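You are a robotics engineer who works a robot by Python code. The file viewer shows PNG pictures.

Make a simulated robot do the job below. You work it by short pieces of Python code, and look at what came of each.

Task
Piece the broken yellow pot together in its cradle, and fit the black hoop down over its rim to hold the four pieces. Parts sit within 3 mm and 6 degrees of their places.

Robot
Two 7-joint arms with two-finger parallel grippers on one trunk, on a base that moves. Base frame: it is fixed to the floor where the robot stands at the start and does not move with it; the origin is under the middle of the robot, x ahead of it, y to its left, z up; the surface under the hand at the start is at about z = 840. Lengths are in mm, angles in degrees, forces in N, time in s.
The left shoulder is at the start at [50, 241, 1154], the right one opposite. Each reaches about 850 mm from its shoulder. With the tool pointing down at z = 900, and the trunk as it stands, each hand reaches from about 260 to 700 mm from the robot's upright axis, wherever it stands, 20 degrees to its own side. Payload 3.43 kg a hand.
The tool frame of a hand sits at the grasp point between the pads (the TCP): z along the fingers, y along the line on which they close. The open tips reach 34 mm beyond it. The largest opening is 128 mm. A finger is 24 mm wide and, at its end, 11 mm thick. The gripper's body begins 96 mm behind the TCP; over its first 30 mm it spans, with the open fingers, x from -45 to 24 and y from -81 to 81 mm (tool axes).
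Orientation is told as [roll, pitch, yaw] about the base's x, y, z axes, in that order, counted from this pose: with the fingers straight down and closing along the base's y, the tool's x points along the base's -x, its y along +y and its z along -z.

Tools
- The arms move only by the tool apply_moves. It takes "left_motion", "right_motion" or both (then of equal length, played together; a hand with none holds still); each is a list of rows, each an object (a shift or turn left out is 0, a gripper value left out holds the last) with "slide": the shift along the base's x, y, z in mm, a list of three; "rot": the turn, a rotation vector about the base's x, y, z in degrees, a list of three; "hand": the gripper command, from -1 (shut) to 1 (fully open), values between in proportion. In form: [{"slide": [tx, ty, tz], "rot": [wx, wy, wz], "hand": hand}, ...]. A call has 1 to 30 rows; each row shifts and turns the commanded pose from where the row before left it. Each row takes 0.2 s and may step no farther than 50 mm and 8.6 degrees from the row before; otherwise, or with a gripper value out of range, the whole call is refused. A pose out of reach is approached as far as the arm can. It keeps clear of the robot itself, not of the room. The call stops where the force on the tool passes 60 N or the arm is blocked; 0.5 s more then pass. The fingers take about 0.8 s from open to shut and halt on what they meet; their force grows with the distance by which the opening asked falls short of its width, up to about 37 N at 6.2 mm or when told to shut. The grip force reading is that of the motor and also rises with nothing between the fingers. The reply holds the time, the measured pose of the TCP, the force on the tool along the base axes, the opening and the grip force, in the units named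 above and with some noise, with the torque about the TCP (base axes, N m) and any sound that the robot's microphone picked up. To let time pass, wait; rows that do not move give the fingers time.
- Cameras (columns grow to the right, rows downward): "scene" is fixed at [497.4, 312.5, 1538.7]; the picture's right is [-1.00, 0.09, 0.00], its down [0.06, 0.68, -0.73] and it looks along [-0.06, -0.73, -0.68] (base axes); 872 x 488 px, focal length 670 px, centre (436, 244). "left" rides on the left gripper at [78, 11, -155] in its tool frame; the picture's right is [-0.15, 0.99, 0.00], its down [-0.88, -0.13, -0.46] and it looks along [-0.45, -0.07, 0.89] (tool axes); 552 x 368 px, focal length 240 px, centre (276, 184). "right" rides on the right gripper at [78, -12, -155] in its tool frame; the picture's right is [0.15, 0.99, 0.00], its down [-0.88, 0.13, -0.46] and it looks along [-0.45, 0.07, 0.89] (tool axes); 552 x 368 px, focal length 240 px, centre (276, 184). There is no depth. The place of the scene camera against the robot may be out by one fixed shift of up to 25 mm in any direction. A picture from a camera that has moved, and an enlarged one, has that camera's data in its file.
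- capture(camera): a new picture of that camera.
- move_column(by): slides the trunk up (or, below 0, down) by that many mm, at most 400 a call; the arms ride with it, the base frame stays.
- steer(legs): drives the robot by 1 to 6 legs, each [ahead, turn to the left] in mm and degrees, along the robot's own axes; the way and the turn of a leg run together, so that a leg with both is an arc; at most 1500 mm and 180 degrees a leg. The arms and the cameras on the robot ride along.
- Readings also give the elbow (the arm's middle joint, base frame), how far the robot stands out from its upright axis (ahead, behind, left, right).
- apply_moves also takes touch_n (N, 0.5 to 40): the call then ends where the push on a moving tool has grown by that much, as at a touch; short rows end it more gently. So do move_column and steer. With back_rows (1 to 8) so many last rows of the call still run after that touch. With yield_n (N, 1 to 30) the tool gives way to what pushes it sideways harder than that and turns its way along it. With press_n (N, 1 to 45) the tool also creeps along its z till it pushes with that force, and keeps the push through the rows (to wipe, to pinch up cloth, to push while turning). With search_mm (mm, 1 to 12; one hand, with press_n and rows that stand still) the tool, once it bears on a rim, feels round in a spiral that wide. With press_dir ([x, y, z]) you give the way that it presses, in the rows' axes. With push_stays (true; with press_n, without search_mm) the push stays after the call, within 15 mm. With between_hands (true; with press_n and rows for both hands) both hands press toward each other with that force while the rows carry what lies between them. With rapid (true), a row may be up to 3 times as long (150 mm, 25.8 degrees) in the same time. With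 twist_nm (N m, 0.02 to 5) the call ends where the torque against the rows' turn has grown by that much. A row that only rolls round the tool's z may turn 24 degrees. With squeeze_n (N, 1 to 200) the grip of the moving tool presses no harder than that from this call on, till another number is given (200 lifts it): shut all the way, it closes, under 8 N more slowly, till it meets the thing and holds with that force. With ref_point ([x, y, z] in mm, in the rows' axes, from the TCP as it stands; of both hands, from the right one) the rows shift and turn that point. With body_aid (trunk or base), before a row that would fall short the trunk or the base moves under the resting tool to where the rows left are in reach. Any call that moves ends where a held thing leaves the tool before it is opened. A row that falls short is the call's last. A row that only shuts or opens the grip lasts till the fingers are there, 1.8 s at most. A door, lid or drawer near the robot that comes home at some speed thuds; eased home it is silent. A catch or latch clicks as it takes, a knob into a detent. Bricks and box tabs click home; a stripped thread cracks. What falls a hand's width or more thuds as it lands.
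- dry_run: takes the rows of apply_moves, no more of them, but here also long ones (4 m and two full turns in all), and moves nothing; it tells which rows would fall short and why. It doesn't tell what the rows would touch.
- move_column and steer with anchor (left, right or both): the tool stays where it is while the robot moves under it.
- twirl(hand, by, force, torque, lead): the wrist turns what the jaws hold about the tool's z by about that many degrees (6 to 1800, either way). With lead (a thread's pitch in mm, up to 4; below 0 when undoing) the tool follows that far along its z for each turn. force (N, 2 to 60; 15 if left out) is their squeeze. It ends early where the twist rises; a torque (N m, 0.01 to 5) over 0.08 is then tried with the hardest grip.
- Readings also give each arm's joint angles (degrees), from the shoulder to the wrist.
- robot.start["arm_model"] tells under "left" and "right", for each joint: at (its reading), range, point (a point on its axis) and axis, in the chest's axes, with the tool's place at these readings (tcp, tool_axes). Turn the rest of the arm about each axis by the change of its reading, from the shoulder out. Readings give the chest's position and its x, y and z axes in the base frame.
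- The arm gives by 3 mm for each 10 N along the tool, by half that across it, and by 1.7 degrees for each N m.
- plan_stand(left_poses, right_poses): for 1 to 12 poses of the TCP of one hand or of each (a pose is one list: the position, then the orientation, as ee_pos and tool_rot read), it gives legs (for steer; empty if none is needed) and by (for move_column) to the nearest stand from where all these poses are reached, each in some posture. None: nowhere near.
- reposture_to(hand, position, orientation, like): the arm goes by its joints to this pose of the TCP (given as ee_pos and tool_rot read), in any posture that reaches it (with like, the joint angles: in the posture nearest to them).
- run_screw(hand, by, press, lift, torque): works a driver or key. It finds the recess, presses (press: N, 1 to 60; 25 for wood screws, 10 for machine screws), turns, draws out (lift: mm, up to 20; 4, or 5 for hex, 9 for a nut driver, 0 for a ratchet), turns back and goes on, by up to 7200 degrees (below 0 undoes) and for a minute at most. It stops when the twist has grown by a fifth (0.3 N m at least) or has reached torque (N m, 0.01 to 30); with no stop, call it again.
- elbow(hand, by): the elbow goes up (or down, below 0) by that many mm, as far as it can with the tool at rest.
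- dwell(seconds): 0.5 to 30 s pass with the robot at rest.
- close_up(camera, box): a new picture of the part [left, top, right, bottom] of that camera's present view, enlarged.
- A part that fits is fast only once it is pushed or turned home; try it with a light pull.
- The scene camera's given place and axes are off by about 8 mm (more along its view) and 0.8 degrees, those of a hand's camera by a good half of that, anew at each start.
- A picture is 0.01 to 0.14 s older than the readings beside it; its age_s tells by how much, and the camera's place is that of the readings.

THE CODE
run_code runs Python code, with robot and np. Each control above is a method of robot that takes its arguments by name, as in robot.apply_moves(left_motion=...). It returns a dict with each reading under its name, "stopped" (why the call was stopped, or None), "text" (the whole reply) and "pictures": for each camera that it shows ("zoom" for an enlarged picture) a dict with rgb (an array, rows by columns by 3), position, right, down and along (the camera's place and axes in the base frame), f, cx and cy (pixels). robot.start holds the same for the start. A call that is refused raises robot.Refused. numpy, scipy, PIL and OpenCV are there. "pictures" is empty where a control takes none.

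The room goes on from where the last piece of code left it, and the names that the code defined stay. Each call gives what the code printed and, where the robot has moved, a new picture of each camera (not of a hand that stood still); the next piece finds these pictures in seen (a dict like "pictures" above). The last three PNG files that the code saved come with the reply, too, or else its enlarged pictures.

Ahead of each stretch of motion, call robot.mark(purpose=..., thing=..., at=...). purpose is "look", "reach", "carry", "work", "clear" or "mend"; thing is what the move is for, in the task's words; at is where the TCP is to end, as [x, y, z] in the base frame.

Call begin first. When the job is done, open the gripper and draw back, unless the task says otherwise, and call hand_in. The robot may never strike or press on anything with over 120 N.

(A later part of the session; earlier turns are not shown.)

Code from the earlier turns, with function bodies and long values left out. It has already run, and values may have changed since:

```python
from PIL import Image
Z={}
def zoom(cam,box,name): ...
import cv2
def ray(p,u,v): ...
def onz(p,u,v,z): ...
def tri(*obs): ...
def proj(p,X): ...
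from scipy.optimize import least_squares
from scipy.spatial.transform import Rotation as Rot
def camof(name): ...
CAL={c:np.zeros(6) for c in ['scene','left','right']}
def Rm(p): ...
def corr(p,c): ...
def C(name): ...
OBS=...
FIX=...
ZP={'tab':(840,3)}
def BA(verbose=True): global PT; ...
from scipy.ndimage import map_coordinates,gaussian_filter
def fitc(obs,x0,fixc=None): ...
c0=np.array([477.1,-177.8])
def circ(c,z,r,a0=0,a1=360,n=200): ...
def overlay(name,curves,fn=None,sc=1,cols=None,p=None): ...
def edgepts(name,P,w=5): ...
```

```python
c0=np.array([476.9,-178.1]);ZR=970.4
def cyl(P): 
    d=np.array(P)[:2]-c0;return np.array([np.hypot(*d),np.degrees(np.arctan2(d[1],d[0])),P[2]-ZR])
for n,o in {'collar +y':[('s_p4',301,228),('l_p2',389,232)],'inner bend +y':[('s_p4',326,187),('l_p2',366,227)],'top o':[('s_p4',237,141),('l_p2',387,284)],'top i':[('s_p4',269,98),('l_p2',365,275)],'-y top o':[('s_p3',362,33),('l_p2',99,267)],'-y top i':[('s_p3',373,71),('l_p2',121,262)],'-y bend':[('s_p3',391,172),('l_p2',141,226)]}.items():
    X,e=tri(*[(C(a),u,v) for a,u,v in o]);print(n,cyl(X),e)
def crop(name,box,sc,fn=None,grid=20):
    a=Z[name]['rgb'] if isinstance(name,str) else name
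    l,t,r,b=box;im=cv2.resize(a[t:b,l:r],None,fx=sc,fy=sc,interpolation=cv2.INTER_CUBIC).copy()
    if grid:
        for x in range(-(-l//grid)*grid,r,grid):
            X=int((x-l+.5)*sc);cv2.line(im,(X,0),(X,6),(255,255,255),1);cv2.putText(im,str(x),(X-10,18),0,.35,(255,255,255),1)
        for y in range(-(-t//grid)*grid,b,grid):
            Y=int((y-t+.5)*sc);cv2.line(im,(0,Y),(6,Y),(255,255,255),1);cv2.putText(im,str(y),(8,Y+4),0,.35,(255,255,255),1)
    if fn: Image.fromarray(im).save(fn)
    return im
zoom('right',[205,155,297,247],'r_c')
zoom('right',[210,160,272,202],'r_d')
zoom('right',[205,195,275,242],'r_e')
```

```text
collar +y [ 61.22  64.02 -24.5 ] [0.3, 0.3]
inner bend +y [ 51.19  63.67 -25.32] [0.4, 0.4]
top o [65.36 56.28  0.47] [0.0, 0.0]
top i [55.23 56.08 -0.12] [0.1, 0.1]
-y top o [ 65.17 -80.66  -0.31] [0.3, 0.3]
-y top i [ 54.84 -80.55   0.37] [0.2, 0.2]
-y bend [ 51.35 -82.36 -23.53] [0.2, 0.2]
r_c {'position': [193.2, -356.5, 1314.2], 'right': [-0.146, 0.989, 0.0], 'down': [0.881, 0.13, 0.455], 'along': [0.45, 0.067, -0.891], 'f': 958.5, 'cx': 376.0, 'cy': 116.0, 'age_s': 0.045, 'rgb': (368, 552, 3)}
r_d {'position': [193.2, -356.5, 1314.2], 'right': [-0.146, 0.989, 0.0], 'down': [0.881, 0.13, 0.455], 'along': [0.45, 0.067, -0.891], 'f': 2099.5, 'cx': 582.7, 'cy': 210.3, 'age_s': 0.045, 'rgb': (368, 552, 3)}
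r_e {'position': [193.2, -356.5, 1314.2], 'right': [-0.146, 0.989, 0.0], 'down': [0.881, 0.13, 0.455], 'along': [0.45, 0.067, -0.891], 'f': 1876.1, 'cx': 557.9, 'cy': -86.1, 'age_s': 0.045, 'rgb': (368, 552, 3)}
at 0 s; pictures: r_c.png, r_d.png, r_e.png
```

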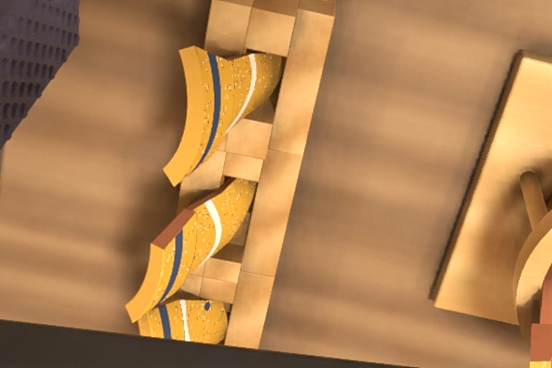

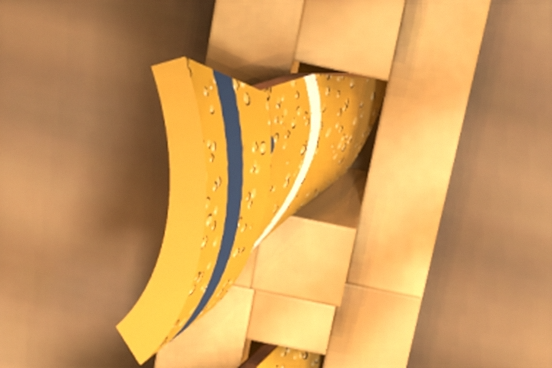

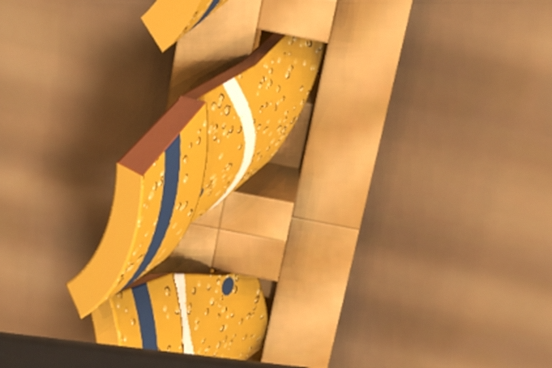

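```python
K=0.169;RI=55.2;HC=25.
def rin(z): return RI+K*z
def cp(th,z,off):
    th=np.radians(th);r=rin(np.asarray(z,float))+off
    return np.stack(np.broadcast_arrays(r*np.cos(th),r*np.sin(th),z),-1)
# shard frame: pot frame with theta=0 about the shard's middle; pose (R,t)
def hit(p,u,v,R,t,off,far=False):
    o,d=ray(p,u,v);o=R.T@(o-t);d=R.T@d
    a=d[0]**2+d[1]**2-(K*d[2])**2;r0=RI+off+K*o[2]
    b=2*(o[0]*d[0]+o[1]*d[1]-r0*K*d[2]);c=o[0]**2+o[1]**2-r0**2
    D=max(b*b-4*a*c,0);s=sorted([(-b-np.sqrt(D))/(2*a),(-b+np.sqrt(D))/(2*a)])
    s=[k for k in s if k>0 and r0+K*d[2]*k>0] or s
    P=o+d*(s[-1] if far else s[0]);return np.array([np.degrees(np.arctan2(P[1],P[0])),P[2]])
SH={'A':dict(im='s_r1',c=[(107,63),(327,78),(146,166),(331,177)],x=620),
'B':dict(im='s_r1',c=[(554,82),(772,90),(510,176),(755,187)],x=545),
'C':dict(im='s_r2',c=[(119,55),(331,62),(152,156),(366,163)],x=480),
'D':dict(im='s_r2',c=[(449,96),(745,93),(465,194),(696,196)],x=407)}
# extra: (image,u,v,corner index,offset)
EX={'A':[],'B':[('r_e',91,314,1,10),('r_e',118,290,3,10)][:0],
'C':[('r_e',142,176,1,10),('r_e',117,162,1,0),('r_e',81,318,0,10),('r_e',67,285,0,0),('r_e',205,102,3,10),('r_e',182,96,3,0)],
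'D':[('r_d',186,57,1,10),('r_d',152,66,1,0),('r_d',141,365,0,10),('r_d',116,327,0,0),('r_d',263,90,3,10),('l_rack',194,226,0,10)]}
def fitsh(k,prior=None):
    s=SH[k];R0=Rot.from_euler('x',37,degrees=True).as_matrix()@Rot.from_euler('z',90,degrees=True).as_matrix()
    zz=[0,0,-HC,-HC]
    def un(x): return Rot.from_rotvec(np.radians(x[3:6])).as_matrix()@R0,x[:3],[-x[6],x[6],x[7],x[8]]
    E=[]
    def res(x):
        R,t,th=un(x);r=[]
        for i,(u,v) in enumerate(s['c']):
            r+=list((proj(C(s['im']),R@cp(th[i],zz[i],10)+t)[0]-[u,v])/1.)
        for a,u,v,i,off in EX[k]:
            r+=list((proj(C(a),R@cp(th[i],zz[i],off)+t)[0]-[u,v])/2.)
        for zi,pts in E:
            for u,v in pts: r.append((hit(C(s['im']),u,v,R,t,10)[1]-(zi if zi is not None else 0))/.5) if not isinstance(zi,str) else r.append((hit(C(s['im']),u,v,R,t,10)[1]-x[9+int(zi)])/.3)
        r+=[(x[9]+8.5)/3,(x[10]+15.5)/3]
        if prior: r+=prior(R,t)
        return np.array(r)
    x=np.array([s['x'],-465,895,0,0,0,28,-28,28,-8.5,-15.5],float)
    x=least_squares(res,x).x
    for it in range(2):
        R,t,th=un(x);E=[]
        for zi in ['0','1',-HC]:
            z=x[9+int(zi)] if isinstance(zi,str) else zi
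            f=-z/HC;a=th[0]*(1-f)+th[2]*f+3;b=th[1]*(1-f)+th[3]*f-3
            E.append((zi,edgepts(s['im'],cp(np.linspace(a,b,14),z,10)@R.T+t,8 if it==0 else 4)))
        sol=least_squares(res,x,loss='soft_l1');x=sol.x
    R,t,th=un(x);s.update(R=R,t=t,th=th)
    print(k,'t',t,'mid',R@cp(0,0,5)+t,'axis',R[:,2],'tilt',np.degrees(np.arccos(R[2,2])).round(1),'nrm',R[:,0],'th',np.round(th,1),x[9:],'cost',round(sol.cost,1))
for k in 'DCBA': fitsh(k)
```

```text
D t [ 404.43 -460.14  897.66] mid [ 407.79 -410.1   930.95] axis [-0.03 -0.55  0.83] tilt 33.6 nrm [0.06 0.83 0.55] th [-34.4  34.4 -32.8  23.5] [ -8.18 -14.15] cost 6.6
C t [ 482.57 -469.62  898.96] mid [ 499.23 -425.76  936.67] axis [-0.08 -0.63  0.77] tilt 39.6 nrm [0.28 0.73 0.63] th [-24.7  24.7 -17.5  34.5] [ -8.47 -14.46] cost 3.5
B t [ 556.69 -493.87  876.04] mid [ 551.07 -446.66  912.97] axis [-0.1  -0.62  0.78] tilt 38.9 nrm [-0.09  0.78  0.61] th [-24.9  24.9 -38.1  23.5] [ -8.12 -14.31] cost 1.9
A t [ 647.23 -488.89  891.75] mid [ 660.72 -443.24  928.61] axis [-0.11 -0.6   0.79] tilt 37.9 nrm [0.22 0.76 0.61] th [-26.2  26.2 -16.6  28.5] [ -8.5  -14.53] cost 2.8
at 0 s; pictures: none, as the robot has not moved
```

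```python
def unwrap(name,R,t,ths,zs,off=None):
    TH,ZZ=np.meshgrid(ths,zs)
    o=np.where(ZZ>-HC,10,6) if off is None else off
    P=cp(TH,ZZ,o).reshape(-1,3)@R.T+t;p=C(name);uv=proj(p,P).astype(np.float32).reshape(*TH.shape,2)
    return cv2.remap(p['rgb'],uv[...,0],uv[...,1],cv2.INTER_CUBIC)
ths=np.arange(-50,50,.3);zs=np.arange(5,-100,-.3)
Image.fromarray(np.hstack([unwrap(SH[k]['im'],SH[k]['R'],SH[k]['t'],ths,zs) for k in 'CADB'])).save('u1.png')
OUT={'A':dict(L=[(107,63,10),(146,166,10),(159,170,6),(169,265,6),(207,371,6)],R=[(327,78,10),(331,177,10),(331,180,6),(369,268,6),(358,340,6)]),
'B':dict(L=[(554,82,10),(510,176,10),(517,180,6),(516,276,6),(505,364,6)],R=[(772,90,10),(755,187,10),(744,188,6),(696,280,6),(693,334,6),(600,365,6)]),
'C':dict(L=[(119,55,10),(152,156,10),(163,158,6),(176,250,6),(211,315,6),(260,343,6),(305,366,6)],R=[(331,62,10),(366,163,10),(361,165,6),(359,262,6),(374,366,6)]),
'D':dict(L=[(449,96,10),(465,194,10),(480,197,6),(524,288,6),(534,372,6)],R=[(745,93,10),(696,196,10),(685,197,6),(673,290,6),(646,372,6)])}
def outl(k):
    s=SH[k]
    for e in 'LR': print(k,e,[np.round(hit(C(s['im']),u,v,s['R'],s['t'],o),1).tolist() for u,v,o in OUT[k][e]])
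for k in 'CADB': outl(k)
T0=np.array([*c0,ZR]);I3=np.eye(3)
print('wall -y',[np.round(hit(C('s_p3'),u,v,I3,T0,0,True),1).tolist() for u,v in [(373,71),(391,172),(434,263),(452,330),(490,343),(540,370),(590,416),(630,470)]])
print('base',[np.round(hit(C('s_p4'),u,v,I3,T0,0,True),1).tolist() for u,v in [(600,5),(640,77),(662,98),(680,128),(665,190),(655,205)]])
a=unwrap('s_pot2',I3,T0,np.arange(150,330,.3),np.arange(5,-110,-.3),0)
b=unwrap('l_p2',I3,T0,np.arange(-130,110,.3),np.arange(5,-110,-.3),0)
Image.fromarray(np.hstack([a,b])).save('u2.png')
```

```text
C L [[-24.7, -0.3], [-17.5, -25.1], [-17.0, -25.6], [-14.9, -48.7], [-5.0, -64.6], [9.4, -71.2], [22.9, -76.8]]
C R [[24.7, -0.1], [34.5, -25.0], [34.7, -25.7], [36.6, -50.2], [44.9, -76.9]]
A L [[-26.2, -0.2], [-16.7, -25.2], [-16.0, -26.3], [-14.9, -50.5], [-4.2, -77.0]]
A R [[26.2, 0.2], [28.4, -24.8], [29.0, -25.9], [41.2, -48.4], [40.2, -67.2]]
D L [[-34.3, -0.1], [-32.8, -25.1], [-31.1, -26.3], [-20.5, -49.5], [-19.2, -71.7]]
D R [[34.3, -0.2], [23.6, -25.6], [22.7, -26.4], [21.1, -50.5], [14.4, -71.8]]
B L [[-24.9, -0.1], [-38.1, -25.1], [-39.1, -26.3], [-42.1, -51.5], [-50.2, -75.4]]
B R [[24.9, 0.1], [23.5, -25.1], [22.4, -25.7], [11.4, -49.9], [11.8, -64.1], [-15.6, -73.1]]
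wall -y [[-80.5, 0.3], [-82.4, -23.6], [-90.6, -46.5], [-94.4, -63.1], [-103.9, -65.8], [-117.2, -69.8], [-132.8, -75.4], [-149.0, -80.2]]
base [[-136.7, -78.4], [-155.9, -85.6], [-168.4, -81.4], [173.6, -73.1], [167.7, -86.8], [174.9, -98.8]]
at 0 s; pictures: u1.png, u2.png
```

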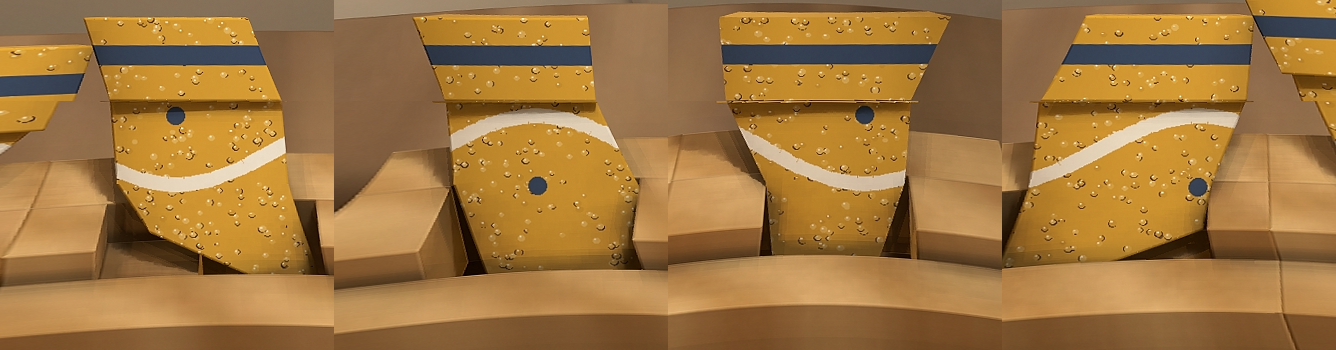

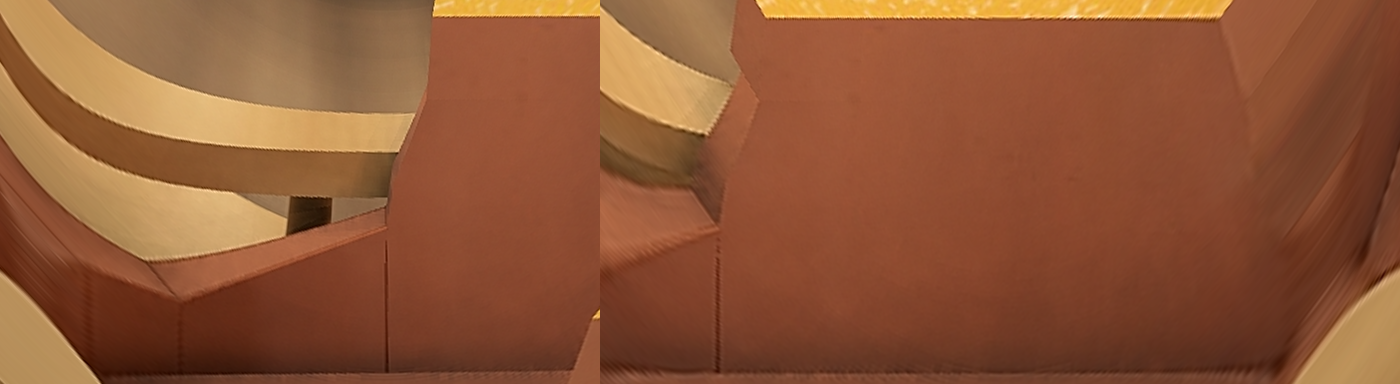

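```python
zoom('right',[120,0,300,180],'r_w')
zoom('left',[0,0,200,200],'l_w')
zoom('scene',[400,205,500,300],'s_re')
print('skirting floor pts',onz(C('right0'),164,145,0),onz(C('right0'),167,20,0),onz(C('left0'),113,75,0))
for uv in [(231,216),(563,222),(400,219),(170,385)]: print(onz(C('scene0'),*uv,840))
```

```text
r_w {'position': [193.2, -356.5, 1314.2], 'right': [-0.146, 0.989, 0.0], 'down': [0.881, 0.13, 0.455], 'along': [0.45, 0.067, -0.891], 'f': 489.9, 'cx': 410.9, 'cy': 376.2, 'age_s': 0.045, 'rgb': (368, 552, 3)}
l_w {'position': [223.8, -42.1, 1383.0], 'right': [0.145, 0.989, -0.001], 'down': [0.881, -0.129, 0.456], 'along': [0.451, -0.067, -0.89], 'f': 440.9, 'cx': 507.8, 'cy': 338.6, 'age_s': 0.037, 'rgb': (368, 552, 3)}
s_re {'position': [497.4, 312.5, 1538.7], 'right': [-0.996, 0.085, 0.0], 'down': [0.058, 0.679, -0.732], 'along': [-0.062, -0.729, -0.682], 'f': 3443.7, 'cx': 364.1, 'cy': 200.3, 'age_s': 0.021, 'rgb': (488, 872, 3)}
skirting floor pts [ 714.14 -929.54    0.  ] [ 106.62 -877.39    0.  ] [ 164.18 -880.87   -0.  ]
[ 738.95 -556.3   840.  ]
[ 201.48 -498.13  840.  ]
[ 465.1 -526.8  840. ]
[ 773.03 -228.35  840.  ]
at 0 s; pictures: r_w.png, l_w.png, s_re.png
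```

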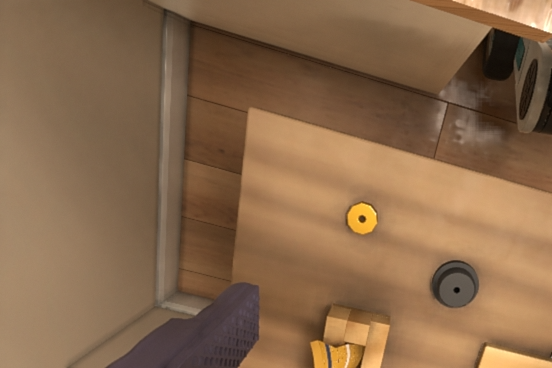

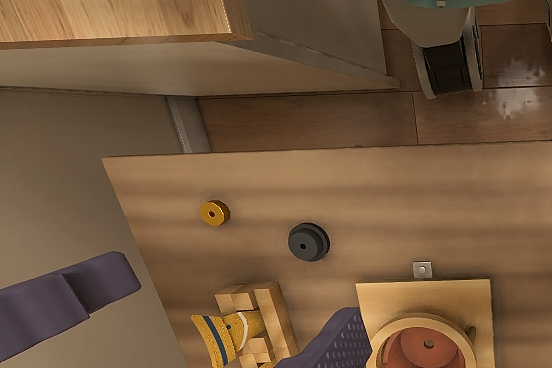

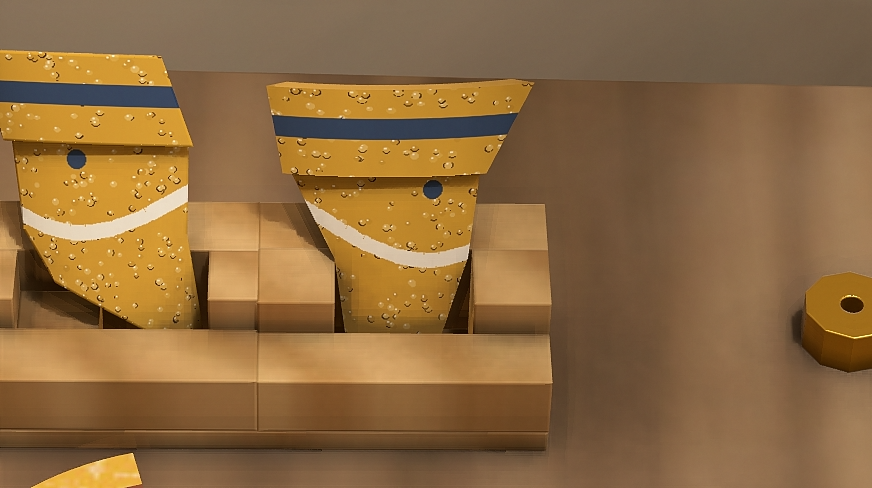

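```python
R0=np.diag([-1.,1,-1]);AL=np.arctan(K)
def Rof(rpy): return Rot.from_euler('xyz',rpy,degrees=True).as_matrix()@R0
def rpy(R): return Rot.from_matrix(R@R0).as_euler('xyz',degrees=True)
ST=dict(robot.start)
def pose(h='right'): return np.array(ST[h+'_ee_pos'],float),Rof(ST[h+'_tool_rot'])
CMD={'p':pose()[0],'R':pose()[1],'w':128.}
def hv(w): return float(np.clip(w/64-1,-1,1))
def Rz(a): return Rot.from_euler('z',a,degrees=True).as_matrix()
def graspT(th=0,depth=24):
    t=np.radians(th);g=np.array([np.sin(AL)*np.cos(t),np.sin(AL)*np.sin(t),np.cos(AL)]);n=np.array([np.cos(AL)*np.cos(t),np.cos(AL)*np.sin(t),-np.sin(AL)])
    return cp(th,0,4.35)+g*(34-depth),np.stack([np.cross(g,n),n,-g],1)
from scipy.interpolate import PchipInterpolator
def path(wps,step=32,ang=7,w=None,wspan=(0,1),ease=True,start=None,n=None):
    """smooth rows through waypoints (p,R) from the commanded pose"""
    p0,Ra=start or (CMD['p'],CMD['R'])
    P=[np.array(p0,float)]+[np.array(a,float) for a,b in wps];Rs=[Ra]+[b for a,b in wps]
    rv=[Rot.from_matrix(Rs[i+1]@Rs[i].T).as_rotvec() for i in range(len(wps))]
    L=np.array([max(np.linalg.norm(P[i+1]-P[i])/step,np.degrees(np.linalg.norm(rv[i]))/ang,1e-3) for i in range(len(wps))]);S=np.r_[0,np.cumsum(L)]
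    f=PchipInterpolator(S,np.array(P)) if len(P)>2 else (lambda s:P[0]+(P[1]-P[0])*s/S[-1])
    N=n or max(int(np.ceil(S[-1]))+(2 if ease else 0),1)
    wt=np.ones(N)
    if ease and N>=4: wt[[0,-1]]=.35;wt[[1,-2]]=.75
    s=np.r_[0,np.cumsum(wt)]/wt.sum()*S[-1];rows=[];pp,Rp=P[0],Rs[0]
    for j,sv in enumerate(s[1:]):
        i=min(np.searchsorted(S,sv-1e-9)-1,len(wps)-1);i=max(i,0)
        R=Rot.from_rotvec(rv[i]*(sv-S[i])/L[i]).as_matrix()@Rs[i];p=np.array(f(sv))
        row={'slide':(p-pp).round(3).tolist(),'rot':np.degrees(Rot.from_matrix(R@Rp.T).as_rotvec()).round(3).tolist()}
        if w is not None and (j+1)/N>=wspan[0]:
            a=np.clip(((j+1)/N-wspan[0])/max(wspan[1]-wspan[0],1e-6),0,1);row['hand']=hv(CMD['w']+(w-CMD['w'])*a)
        rows.append(row);pp,Rp=p,R
    return rows
def report(r):
    print('t',r['t'],'stop',r['stopped'],'p',r['right_ee_pos'],'rot',r['right_tool_rot'],'F',r['right_contact_force'],'T',r['right_ft_torque'],'w',r['right_width'],'g',r['right_gripper_force'],'q',r['right_joint angles'],'elb',r['right_elbow'])
    ex=[l for l in r['text'].split('\n') if not l.startswith(('left_','right_','t:','trunk','robot x','stands','chest'))]
    if ex: print(ex)
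def run(rows,**kw):
    global ST
    r=robot.apply_moves(right_motion=rows,**kw);ST=r
    for row in rows:
        CMD['p']=CMD['p']+np.array(row.get('slide',[0,0,0]));CMD['R']=Rot.from_rotvec(np.radians(row.get('rot',[0,0,0]))).as_matrix()@CMD['R']
        if 'hand' in row: CMD['w']=(row['hand']+1)*64
    report(r);p,R=pose()
    print('meas-cmd',p-CMD['p'],np.degrees(Rot.from_matrix(R@CMD['R'].T).as_rotvec()))
    if r['stopped']: CMD['p'],CMD['R']=p,R
    return r
TH={'C':81.5,'A':133.,'D':194.1,'B':253.9}
def rackG(k,th=0,depth=24):
    p,R=graspT(th,depth);return SH[k]['R']@p+SH[k]['t'],SH[k]['R']@R
def potG(k,th=0,depth=24):
    p,R=graspT(th,depth);return Rz(TH[k])@p+T0,Rz(TH[k])@R
for k in 'CABD':
    g,Rg=rackG(k);q,Rq=potG(k);print(k,g,rpy(Rg),q,rpy(Rq))
    up=g-Rg[:,2]*80;ab=q+[0,0,100]
    Rmid=Rot.from_rotvec(Rot.from_matrix(Rq@Rg.T).as_rotvec()/2).as_matrix()@Rg
    rows=path([(up,Rg),(g,Rg),(up,Rg),((up+ab)/2+[0,0,30],Rmid),(ab,Rq),(q,Rq)],n=28,ease=False)
    print(robot.dry_run(right_motion=rows)['text'])
```

```text
C [ 498.69 -431.24  944.91] [ 29.51   6.58 -15.47] [ 485.95 -117.56  980.26] [-9.59  0.   -8.5 ]
right hand would fall short: row 23, 24, 25, 26, 27, 28 (row 23: joint 1, 2 at its end (1 is at the shoulder); short by 20.0 mm and 2.0 degrees; another posture of the arm reaches the last pose; with body_aid the robot looks for a place from which the rows are in reach)
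A [ 659.83 -448.43  937.01] [ 28.22   2.86 -14.25] [ 435.15 -133.33  980.26] [-9.59  0.   43.  ]
right hand would fall short: row 7, 8, 9, 10, 11, 12, 13, 14, 15, 16, 17, 18, 25, 26, 27, 28 (row 7: joint 1, 2 at its end (1 is at the shoulder); short by 33.0 mm and 3.0 degrees; another posture of the arm reaches the last pose; with body_aid the robot looks for a place from which the rows are in reach)
B [ 550.02 -451.98  921.27] [28.65 -7.7   0.76] [ 459.92 -236.92  980.26] [ -9.59   0.   163.9 ]
right hand would fall short: row 9 (row 9: joint 1, 5 at its end (1 is at the shoulder); short by 10.0 mm and 0.0 degrees; another posture of the arm reaches the last pose; with body_aid the robot looks for a place from which the rows are in reach)
D [ 407.5  -414.7   939.73] [23.99  0.12 -3.76] [ 417.53 -193.01  980.26] [ -9.59   0.   104.1 ]
every row is in reach
at 0 s; pictures: scene
```

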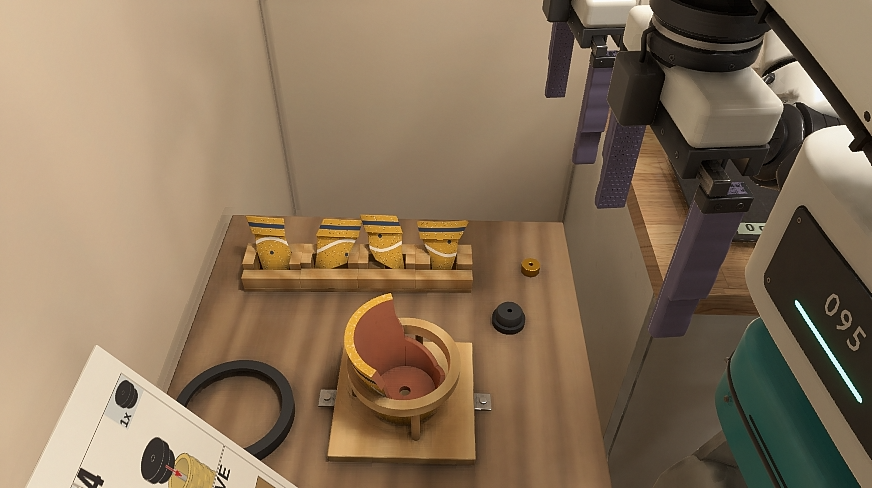

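```python
AM=robot.start['arm_model']['right'];CH=np.array([0,0,1153.6])
def fk(q,M=AM,ch=None):
    R=np.eye(3);t=np.zeros(3);pts=[]
    for i in range(7):
        a=np.array(M['axis'][i]);p=np.array(M['point'][i]);pts.append(R@p+t)
        Ri=Rot.from_rotvec(a/np.linalg.norm(a)*np.radians(q[i]-M['at'][i])).as_matrix()
        t=t+R@(p-Ri@p);R=R@Ri
    ch=CH if ch is None else ch
    return R@np.array(M['tcp'])+t+ch,R@np.array(M['tool_axes']).T,np.array(pts)+ch
LIM=np.array(AM['range'])
def ik(p,R,q0,elb=None,wq=0.02,ch=None):
    def res(q):
        P,Q,pts=fk(q,ch=ch);r=list(P-p)+list(np.degrees(Rot.from_matrix(Q@R.T).as_rotvec())*3)+list((q-q0)*wq*.1)
        if elb is not None: r.append((pts[3][2]-elb)*.05)
        return r
    s=least_squares(res,np.clip(q0,LIM[:,0]+1,LIM[:,1]-1),bounds=(LIM[:,0],LIM[:,1]));P,Q,pts=fk(s.x,ch=ch)
    return s.x,np.linalg.norm(s.fun[:6]),pts[3]
def lean(pR,a):
    p,R=pR;return p,R@Rot.from_euler('y',a,degrees=True).as_matrix()
print(fk([0]*7)[2],fk([0]*7)[1])
g,Rg=rackG('C');rng=np.random.default_rng(0);sols=[]
for i in range(25):
    q,e,el=ik(g-Rg[:,2]*70,Rg,rng.uniform(LIM[:,0],LIM[:,1]),elb=1290,wq=0)
    if e<1 and not any(np.abs(q-s).max()<5 for s in sols): sols.append(q);print(q,el)
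print(lean(rackG('A'),-25)[1][:,2])
P=lambda pR:list(pR[0])+list(rpy(pR[1]))
print(robot.plan_stand(right_poses=[P(rackG(k)) for k in 'CABD']+[P(potG(k)) for k in 'CABD'])['text'])
```

```text
[[  50.   -176.8  1153.6 ]
 [  50.   -241.2  1153.6 ]
 [  49.96 -241.22 1060.59]
 [  70.05 -241.27  843.64]
 [  50.05 -241.28  747.65]
 [  50.   -241.3   543.69]
 [  49.97 -241.34  488.69]] [[-1. -0. -0.]
 [-0.  1. -0.]
 [ 0. -0. -1.]]
[ 121.42   20.61  135.14   55.09 -130.27  -94.15  -37.13] [ 300.78 -363.6  1290.  ]
[-47.5  136.19   0.38  55.11  -1.67  83.5  166.37] [ 228.57 -455.64 1290.  ]
[ 112.55   63.53 -116.89   55.48  -48.32   93.33 -172.  ] [ 195.9  -510.68 1204.3 ]
[ -49.01  144.7   -15.54   55.03 -164.    -84.66  -22.47] [ 251.31 -424.67 1302.89]
[ 126.23   57.19 -147.     55.12  149.72  -87.48    0.28] [ 202.86 -495.79 1244.67]
[121.41  20.59 135.11  55.13  49.77  94.16 142.85] [ 300.83 -363.51 1290.  ]
[-48.85 129.28  15.08  55.14 164.   -84.57  -6.47] [ 213.6  -477.77 1270.84]
[ 0.48  0.32 -0.82]
legs: None
by: None
at 0 s; pictures: scene
```

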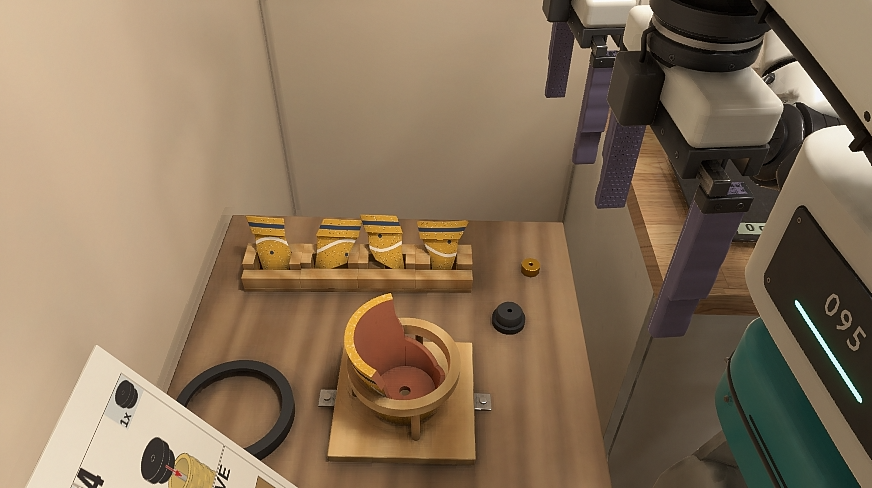

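```python
AX=[]
for i in range(7):
    q=np.zeros(7);q[i]=10;AX.append(np.round(Rot.from_matrix(fk(q)[1]@fk(np.zeros(7))[1].T).as_rotvec()/np.radians(10)))
print(AX)
from scipy.optimize import brentq
def ra(a,q): return Rot.from_rotvec(np.array(a)*np.radians(q)).as_matrix()
def eul(R,axs):
    seq=''.join('XYZ'[int(np.abs(a).argmax())] for a in axs);sg=np.array([a.sum() for a in axs])
    e=Rot.from_matrix(R).as_euler(seq,degrees=True)
    e2=np.array([e[0]+180,-e[1] if seq[0]==seq[2] else 180-e[1],e[2]+180])
    return [((x*sg+180)%360-180) for x in (e,e2)]
def aik(p,R,sw,S=np.array([50,-241.2,1153.6])):
    W=p-R[:,2]*236;d=W-S;L=np.linalg.norm(d);u=d/L
    E0=np.array([20,0,-310.]);F0=np.array([-20,0,-300.])
    f=lambda q:np.linalg.norm(E0+ra(AX[3],q)@F0)-L
    if f(8)<0 or f(144)>0: return []
    q4=brentq(f,8,144);w0=E0+ra(AX[3],q4)@F0;u0=w0/L;e0=E0-u0*(E0@u0);e0/=np.linalg.norm(e0)
    up=np.array([0,0,1.])-u*u[2];up/=np.linalg.norm(up);out=np.cross(u,up)
    e=up*np.cos(np.radians(sw))+out*np.sin(np.radians(sw))
    R3=np.stack([u,e,np.cross(u,e)],1)@np.stack([u0,e0,np.cross(u0,e0)],1).T
    R47=(R3@ra(AX[3],q4)).T@R@R0.T;res=[]
    for a in eul(R3,AX[:3]):
        for b in eul(R47,AX[4:]):
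            q=np.r_[a,q4,b]
            if (q>LIM[:,0]+2).all() and (q<LIM[:,1]-2).all(): res.append(q)
    return res
def scan(name,p,R,S=np.array([50,-241.2,1153.6])):
    D={}
    for sw in range(-60,181,5):
        for q in aik(p,R,sw,S): D.setdefault(('hi' if q[1]>90 else 'lo')+('+' if q[5]>0 else '-'),[]).append(sw)
    def rg(v):
        o=[];a=v[0]
        for x,y in zip(v,v[1:]+[999]):
            if y-x>5: o.append(f'{a}..{x}');a=y
        return ','.join(o)
    print(name,'reach',round(np.linalg.norm(p-R[:,2]*236-S)),{k:rg(v) for k,v in sorted(D.items())})
def keys():
    o={}
    for k in 'CABD':
        a=-25 if k=='A' else 0
        g,Rg=rackG(k);q,Rq=potG(k);Rg2=lean((g,Rg),a)[1];Rq=lean((q,Rq),a)[1]
        o[k+'g']=(g,Rg2);o[k+'gu']=(g-Rg[:,2]*70,Rg2);o[k+'pu']=(q+[0,0,85],Rq);o[k+'p']=(q,Rq)
    return o
for dz in (0,76,-100):
    print(dz)
    scan('start',*pose(),np.array([50,-241.2,1153.6+dz]))
    for n,(p,R) in keys().items(): scan(n,p,R,np.array([50,-241.2,1153.6+dz]))
print([ (sw,aik(*pose(),sw)) for sw in (20,40,50,60)])
```

```text
[array([ 0., -1., -0.]), array([-1., -0.,  0.]), array([-0., -0., -1.]), array([ 0., -1.,  0.]), array([-0., -0., -1.]), array([ 0., -1.,  0.]), array([-0., -0., -1.])]
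0
start reach 344 {'hi+': '50..90', 'hi-': '50..90'}
Cg reach 538 {'hi+': '15..30', 'hi-': '45..65', 'lo+': '-60..-25,80..135', 'lo-': '-60..-25,60..135'}
Cgu reach 559 {'hi+': '10..35', 'hi-': '50..75', 'lo+': '-60..-20,90..125', 'lo-': '-60..-20,65..125'}
Cpu reach 492 {'lo+': '25..90', 'lo-': '25..90'}
Cp reach 474 {'lo+': '30..100', 'lo-': '30..100'}
Ag reach 573 {'lo+': '-60..-30,95..135', 'lo-': '-60..-30,50..180'}
Agu reach 586 {'hi+': '20..40', 'lo+': '-60..-25', 'lo-': '-60..-25,50..180'}
Apu reach 320 {'hi+': '50..80', 'hi-': '50..80', 'lo+': '40..120', 'lo-': '40..120'}
Ap reach 298 {'hi+': '50..70', 'hi-': '50..70', 'lo+': '45..130', 'lo-': '45..130'}
Bg reach 575 {'lo+': '-60..-30,50..155', 'lo-': '-60..-30,50..155'}
Bgu reach 589 {'hi+': '5..40', 'hi-': '5..5', 'lo+': '-60..-25,55..145', 'lo-': '-60..-25,55..145'}
Bpu reach 426 {'hi+': '50..85', 'hi-': '50..85', 'lo+': '55..115', 'lo-': '55..115'}
Bp reach 405 {'hi+': '45..75', 'hi-': '45..75', 'lo+': '55..120', 'lo-': '55..120'}
Dg reach 443 {'hi+': '20..45,80..85', 'hi-': '40..85', 'lo+': '-60..-15,80..125', 'lo-': '-60..-15,80..125'}
Dgu reach 464 {'hi+': '20..45,90..90', 'hi-': '40..90', 'lo+': '-60..-5,90..120', 'lo-': '-60..-5,90..120'}
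Dpu reach 362 {'hi+': '50..85', 'hi-': '50..85', 'lo+': '45..105', 'lo-': '45..105'}
Dp reach 337 {'hi+': '50..75', 'hi-': '50..75', 'lo+': '50..115', 'lo-': '50..115'}
76
start reach 296 {'hi+': '45..100', 'hi-': '45..100', 'lo+': '100..100', 'lo-': '100..100'}
Cg reach 544 {'hi+': '10..30', 'lo+': '-60..-30,90..145', 'lo-': '-60..-30,55..145'}
Cgu reach 557 {'hi+': '5..40', 'hi-': '5..5,45..55', 'lo+': '-60..-25,105..135', 'lo-': '-60..-25,60..135'}
Cpu reach 476 {'lo+': '30..100', 'lo-': '30..100'}
Cp reach 471 {'lo+': '35..110', 'lo-': '35..110'}
Ag reach 581 {'lo+': '-60..-35,45..45', 'lo-': '-60..-35,50..180'}
Agu reach 586 {'lo+': '-60..-30,50..50', 'lo-': '-60..-30,50..180'}
Apu reach 299 {'hi+': '50..75', 'hi-': '50..75', 'lo+': '45..130', 'lo-': '45..130'}
Ap reach 298 {'hi+': '55..60', 'hi-': '55..60', 'lo+': '45..135', 'lo-': '45..145'}
Bg reach 583 {'lo+': '-60..-35,45..180', 'lo-': '-60..-35,45..180'}
Bgu reach 589 {'lo+': '-60..-30,50..165', 'lo-': '-60..-30,50..165'}
Bpu reach 406 {'hi+': '45..75', 'hi-': '45..75', 'lo+': '55..120', 'lo-': '55..120'}
Bp reach 401 {'hi+': '45..65', 'hi-': '45..65', 'lo+': '55..130', 'lo-': '55..130'}
Dg reach 449 {'hi+': '10..45', 'hi-': '35..70', 'lo+': '-60..-20,90..135', 'lo-': '-60..-20,75..135'}
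Dgu reach 460 {'hi+': '15..50', 'hi-': '40..80', 'lo+': '-60..-10,100..125', 'lo-': '-60..-10,80..125'}
Dpu reach 339 {'hi+': '50..75', 'hi-': '50..75', 'lo+': '50..115', 'lo-': '50..115'}
Dp reach 332 {'hi+': '50..65', 'hi-': '50..65', 'lo+': '50..125', 'lo-': '50..125'}
-100
start reach 420 {'hi+': '60..75', 'hi-': '60..75'}
Cg reach 546 {'hi+': '20..25,70..80', 'hi-': '50..80', 'lo+': '-60..-15,70..120', 'lo-': '-60..-15,65..120'}
Cgu reach 578 {'hi+': '20..25,85..90', 'hi-': '50..90', 'lo+': '-45..-15,85..105', 'lo-': '-45..-15,65..105'}
Cpu reach 530 {'lo+': '25..70', 'lo-': '25..70'}
Cp reach 497 {'lo+': '25..85', 'lo-': '25..85'}
Ag reach 578 {'hi-': '50..60', 'lo+': '-60..-25,80..155', 'lo-': '-60..-25,55..180'}
Agu reach 601 {'hi-': '50..65', 'lo+': '-60..-25', 'lo-': '-60..-25,55..180'}
Apu reach 370 {'hi+': '50..90', 'hi-': '50..90', 'lo+': '45..115', 'lo-': '40..115'}
Ap reach 326 {'hi+': '50..80', 'hi-': '50..80', 'lo+': '40..120', 'lo-': '40..120'}
Bg reach 579 {'hi+': '15..65', 'hi-': '50..65', 'lo+': '-60..-20,55..90', 'lo-': '-60..-20,55..135'}
Bgu reach 603 {'hi+': '10..65', 'hi-': '50..65', 'lo+': '-60..-20,55..120', 'lo-': '-60..-20,55..120'}
Bpu reach 469 {'hi+': '55..95', 'hi-': '55..95', 'lo+': '50..100', 'lo-': '50..100'}
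Bp reach 431 {'hi+': '50..85', 'hi-': '50..85', 'lo+': '55..110', 'lo-': '55..110'}
Dg reach 454 {'hi+': '30..40,80..95', 'hi-': '45..95', 'lo+': '-60..-5,90..120', 'lo-': '-60..-5,90..120'}
Dgu reach 488 {'hi+': '30..45,90..105', 'hi-': '45..105', 'lo+': '-60..0,90..110', 'lo-': '-60..0,90..110'}
Dpu reach 412 {'hi+': '55..95', 'hi-': '55..95', 'lo+': '40..100', 'lo-': '40..100'}
Dp reach 368 {'hi+': '50..85', 'hi-': '50..85', 'lo+': '45..105', 'lo-': '45..105'}
[(20, []), (40, []), (50, [array([ 20.5 , 144.2 ,   0.13, 119.06, 146.73, -86.36,  16.64]), array([  20.5 ,  144.2 ,    0.13,  119.06,  -33.27,   86.36, -163.36])]), (60, [array([ 19.93, 135.72,   5.79, 119.06, 141.73, -91.48,  23.73]), array([  19.93,  135.72,    5.79,  119.06,  -38.27,   91.48, -156.27])])]
at 0 s; pictures: none, as the robot has not moved
```

```python
zoom('scene',[620,120,872,340],'s_cn')
zoom('right',[230,0,400,80],'r_cn')
zoom('left',[0,0,170,80],'l_cn')
q0=np.array(ST['right_joint angles'])
g,Rg=rackG('C')
W1=(np.array([455,-470,1050.]),Rof([24,4,-11]))
for sw in (65,75,85,95):
  for q in aik(*W1,sw):
    if q[1]<90 and q[5]<0:
        print(sw,q,fk(q)[2][3])
        for a in np.linspace(0,1,7):
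            p,R,pts=fk(q0+(q-q0)*a);print('   ',p,rpy(R),pts[3])
for n,(p,R) in keys().items(): print(n,[q.round() for q in aik(p,R,85) if q[1]<90 and q[5]<0])
```

```text
s_cn {'position': [497.4, 312.5, 1538.7], 'right': [-0.996, 0.085, 0.0], 'down': [0.058, 0.679, -0.732], 'along': [-0.062, -0.729, -0.682], 'f': 1487.0, 'cx': -95.1, 'cy': 275.1, 'age_s': 0.021, 'rgb': (488, 872, 3)}
r_cn {'position': [193.2, -356.5, 1314.2], 'right': [-0.146, 0.989, 0.0], 'down': [0.881, 0.13, 0.455], 'along': [0.45, 0.067, -0.891], 'f': 778.0, 'cx': 149.4, 'cy': 597.5, 'age_s': 0.045, 'rgb': (368, 552, 3)}
l_cn {'position': [223.8, -42.1, 1383.0], 'right': [0.145, 0.989, -0.001], 'down': [0.881, -0.129, 0.456], 'along': [0.451, -0.067, -0.89], 'f': 778.0, 'cx': 896.2, 'cy': 597.5, 'age_s': 0.037, 'rgb': (368, 552, 3)}
75 [ 138.58   65.17 -141.62   67.68  133.44  -93.18    6.98] [ 155.44 -517.27 1249.25]
    [ 271.7  -345.92 1158.28] [0.09 0.02 0.04] [  12.98 -488.43 1337.94]
    [ 286.13 -398.14 1145.44] [ 18.48  -2.19 -10.35] [ -15.   -521.53 1270.5 ]
    [ 312.96 -423.81 1108.41] [ 33.99  -0.08 -13.98] [  -3.15 -542.72 1205.89]
    [ 353.59 -420.44 1066.48] [ 43.18   3.17 -11.98] [  39.33 -551.42 1164.92]
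    [ 397.12 -406.8  1035.39] [44.29  5.64 -8.12] [  93.8  -548.64 1159.94]
    [ 433.69 -414.71 1024.91] [37.21  6.44 -6.83] [ 138.57 -536.49 1191.49]
    [ 455.01 -469.98 1049.88] [ 24.     4.01 -11.01] [ 155.44 -517.27 1249.25]
85 [ 128.25   68.89 -123.73   67.68  125.53  -97.55   10.59] [ 156.8  -524.35 1223.56]
    [ 271.7  -345.92 1158.28] [0.09 0.02 0.04] [  12.98 -488.43 1337.94]
    [ 287.   -401.19 1151.1 ] [ 15.92  -3.09 -10.34] [ -13.61 -519.62 1275.72]
    [ 310.66 -435.5  1119.22] [ 29.57  -1.78 -15.19] [  -5.84 -540.57 1214.72]
    [ 347.27 -443.31 1079.1 ] [ 38.12   1.22 -14.8 ] [  30.05 -550.62 1171.86]
    [ 389.68 -435.98 1047.1 ] [ 40.06   3.82 -11.72] [  80.33 -550.28 1158.48]
    [ 428.15 -437.13 1033.81] [35.    5.07 -9.48] [ 127.88 -540.93 1177.56]
    [ 455.   -469.99 1049.9 ] [ 24.     4.01 -11.01] [ 156.8  -524.35 1223.56]
95 [ 113.47   71.01 -101.46   67.68  117.79 -102.36   13.6 ] [ 161.15 -527.9  1197.48]
    [ 271.7  -345.92 1158.28] [0.09 0.02 0.04] [  12.98 -488.43 1337.94]
    [ 288.93 -402.12 1156.51] [13.38 -3.86 -9.74] [  -9.74 -518.18 1280.83]
    [ 310.44 -443.05 1130.87] [ 25.09  -3.46 -15.37] [  -4.04 -538.84 1224.05]
    [ 342.66 -461.08 1093.99] [ 32.89  -0.89 -16.47] [  26.31 -549.74 1180.39]
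    [ 382.48 -460.94 1061.08] [ 35.51   1.88 -14.45] [  72.17 -550.96 1159.46]
    [ 422.21 -457.81 1043.48] [ 32.45   3.74 -11.78] [ 121.31 -543.27 1165.63]
    [ 454.98 -470.   1049.91] [ 24.     4.01 -11.01] [ 161.15 -527.9  1197.48]
Cg [array([  95.,   66., -100.,   64.,  124.,  -86.,   13.])]
Cgu [array([ 107.,   64., -107.,   55.,  127.,  -95.,    9.])]
Cpu [array([ 107.,   20.,  -89.,   80.,  102., -109.,   69.])]
Cp [array([  99.,   22.,  -92.,   86.,   96., -101.,   72.])]
Ag [array([ 90.,  53., -95.,  48., 118., -60.,   9.])]
Agu [array([  99.,   52., -100.,   40.,  123.,  -68.,    4.])]
Apu [array([113.,  49., -90., 124.,  91., -80.,  33.])]
Ap [array([102.,  50., -95., 129.,  76., -74.,  37.])]
Bg [array([ 89.,  58., -95.,  47., 123., -85., -16.])]
Bgu [array([  99.,   56., -101.,   39.,  125.,  -94.,  -19.])]
Bpu [array([ 118.,   53., -101.,   99.,  113.,  -90., -117.])]
Bp [array([ 106.,   56., -100.,  105.,  104.,  -82., -116.])]
Dg [array([ 121.,   83., -124.,   95.,  117.,  -81.,   12.])]
Dgu []
Dpu [array([117.,  50., -94., 115., 105., -92., -39.])]
Dp [array([106.,  52., -96., 121.,  94., -85., -36.])]
at 0 s; pictures: s_cn.png, r_cn.png, l_cn.png
```

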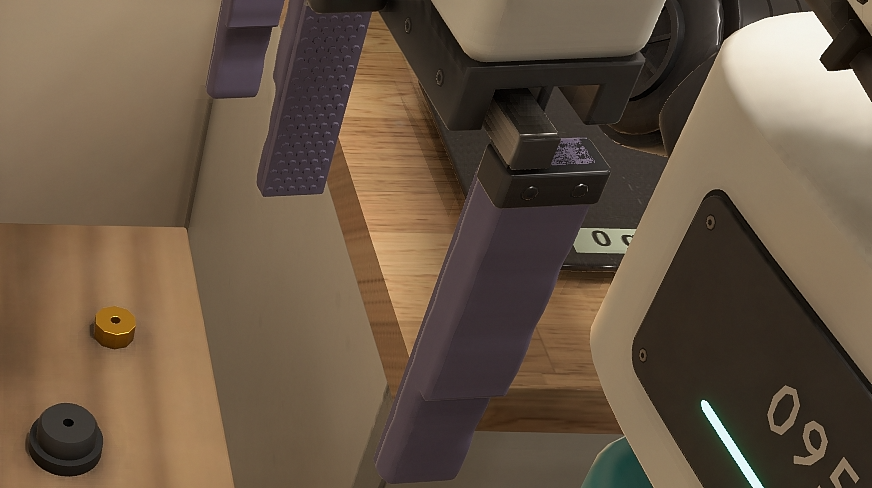

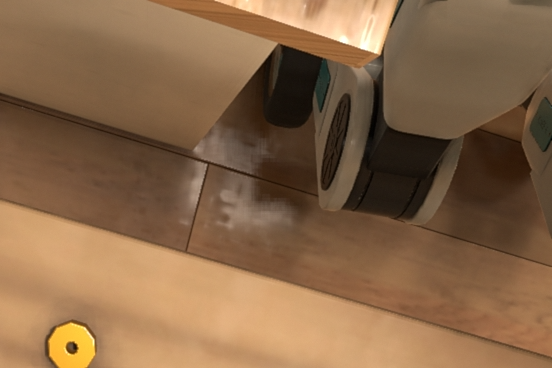

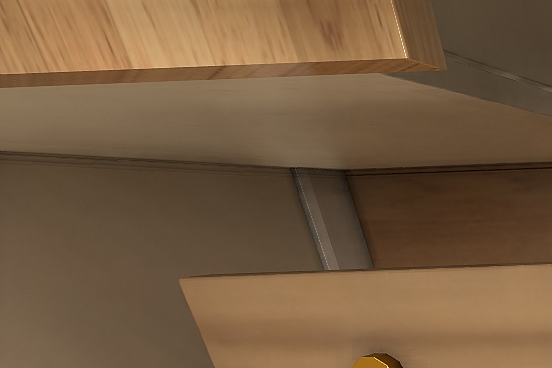

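```python
ct,e=tri((C('r_cn'),380,55),(C('l_cn'),410,58));print('counter',ct,e)
assert ct[2]<1000
ql=[q for q in aik(*W1,90) if q[1]<90 and q[5]<0][0];print(ql)
robot.mark(purpose='reach',thing='first piece of the yellow pot',at=rackG('C')[0].round().tolist())
r=robot.reposture_to(hand='right',position=W1[0].tolist(),orientation=rpy(W1[1]).tolist(),like=ql.tolist());ST=r;report(r)
CMD['p'],CMD['R']=W1
print(pose()[0]-W1[0])
```

```text
counter [ 126.43 -267.93  909.47] [0.1, 0.1]
[ 121.35   70.2  -113.08   67.68  121.64  -99.9    12.17]
t 3.8 stop None p [455.8, -469.9, 1050.4] rot [24.2, 4.2, -11.0] F [-0.7, 0.2, -0.3] T [0.01, 0.0, 0.03] w 127.8 g 0.1 q [115.5, 70.8, -104.5, 67.4, 119.0, -101.9, 13.1] elb [160.8, -529.5, 1199.2]
[0.8 0.1 0.4]
at 4 s; pictures: scene, right
```

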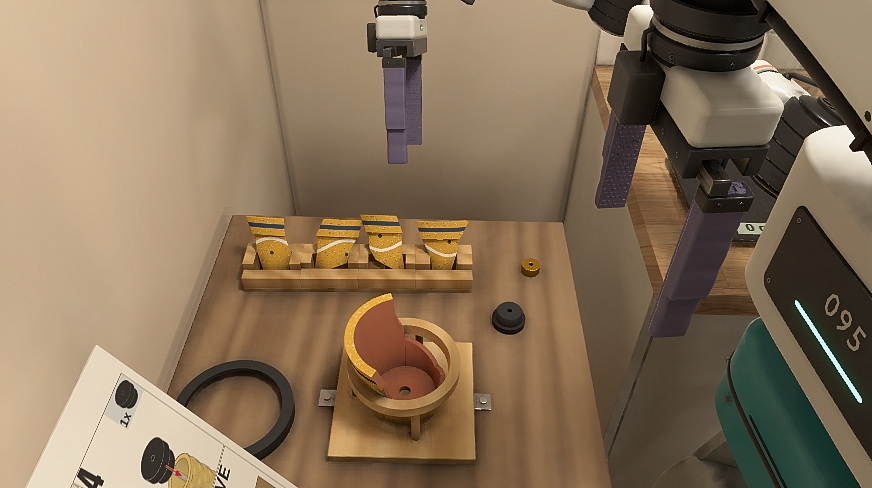

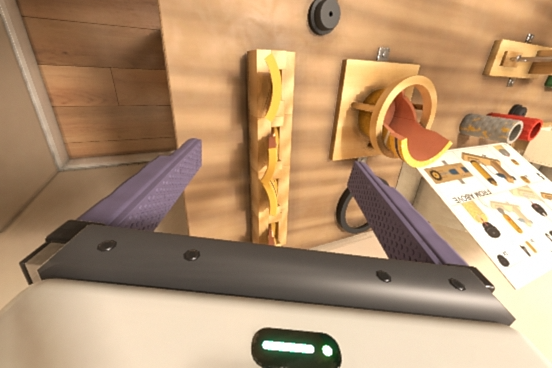

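```python
Z['r1']=seen['right'];Z['s1']=seen['scene']
zoom('right',[228,45,320,130],'r1_D')
zoom('right',[225,125,315,215],'r1_C')
zoom('right',[225,185,315,250],'r1_A')
```

```text
r1_D {'position': [373.9, -530.2, 1193.0], 'right': [0.058, 0.908, 0.415], 'down': [0.883, -0.24, 0.403], 'along': [0.466, 0.343, -0.816], 'f': 1037.4, 'cx': 284.7, 'cy': 601.8, 'age_s': 0.021, 'rgb': (368, 552, 3)}
r1_C {'position': [373.9, -530.2, 1193.0], 'right': [0.058, 0.908, 0.415], 'down': [0.883, -0.24, 0.403], 'along': [0.466, 0.343, -0.816], 'f': 979.8, 'cx': 300.5, 'cy': 241.2, 'age_s': 0.021, 'rgb': (368, 552, 3)}
r1_A {'position': [373.9, -530.2, 1193.0], 'right': [0.058, 0.908, 0.415], 'down': [0.883, -0.24, 0.403], 'along': [0.466, 0.343, -0.816], 'f': 1356.6, 'cx': 310.0, 'cy': -5.7, 'age_s': 0.021, 'rgb': (368, 552, 3)}
at 4 s; pictures: r1_D.png, r1_C.png, r1_A.png
```

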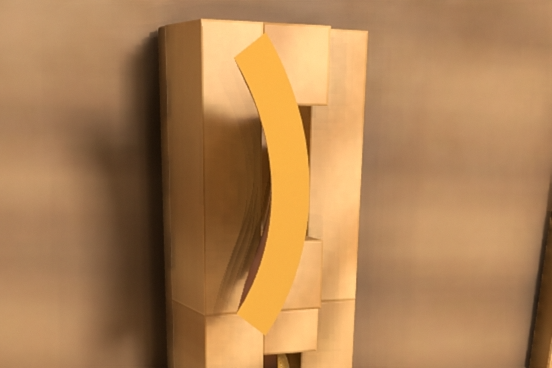

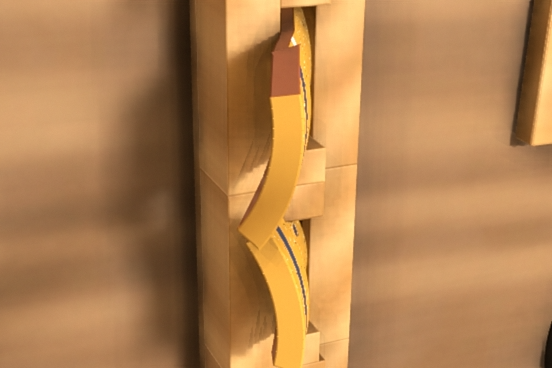

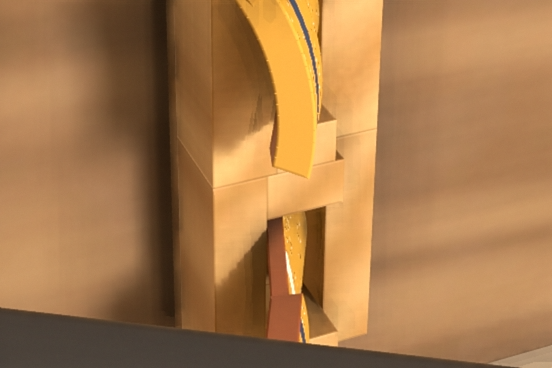

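```python
zoom('right',[330,45,470,180],'r1_p')
zoom('right',[295,0,400,70],'r1_k')
zoom('scene',[340,100,470,175],'s1_f')
```

```text
r1_p {'position': [373.9, -530.2, 1193.0], 'right': [0.058, 0.908, 0.415], 'down': [0.883, -0.24, 0.403], 'along': [0.466, 0.343, -0.816], 'f': 653.2, 'cx': -62.0, 'cy': 378.9, 'age_s': 0.021, 'rgb': (368, 552, 3)}
r1_k {'position': [373.9, -530.2, 1193.0], 'right': [0.058, 0.908, 0.415], 'down': [0.883, -0.24, 0.403], 'along': [0.466, 0.343, -0.816], 'f': 1259.7, 'cx': -99.9, 'cy': 967.3, 'age_s': 0.021, 'rgb': (368, 552, 3)}
s1_f {'position': [497.4, 312.5, 1538.7], 'right': [-0.996, 0.085, 0.0], 'down': [0.058, 0.679, -0.732], 'along': [-0.062, -0.729, -0.682], 'f': 4362.0, 'cx': 637.7, 'cy': 937.0, 'age_s': 0.03, 'rgb': (488, 872, 3)}
at 4 s; pictures: r1_p.png, r1_k.png, s1_f.png
```

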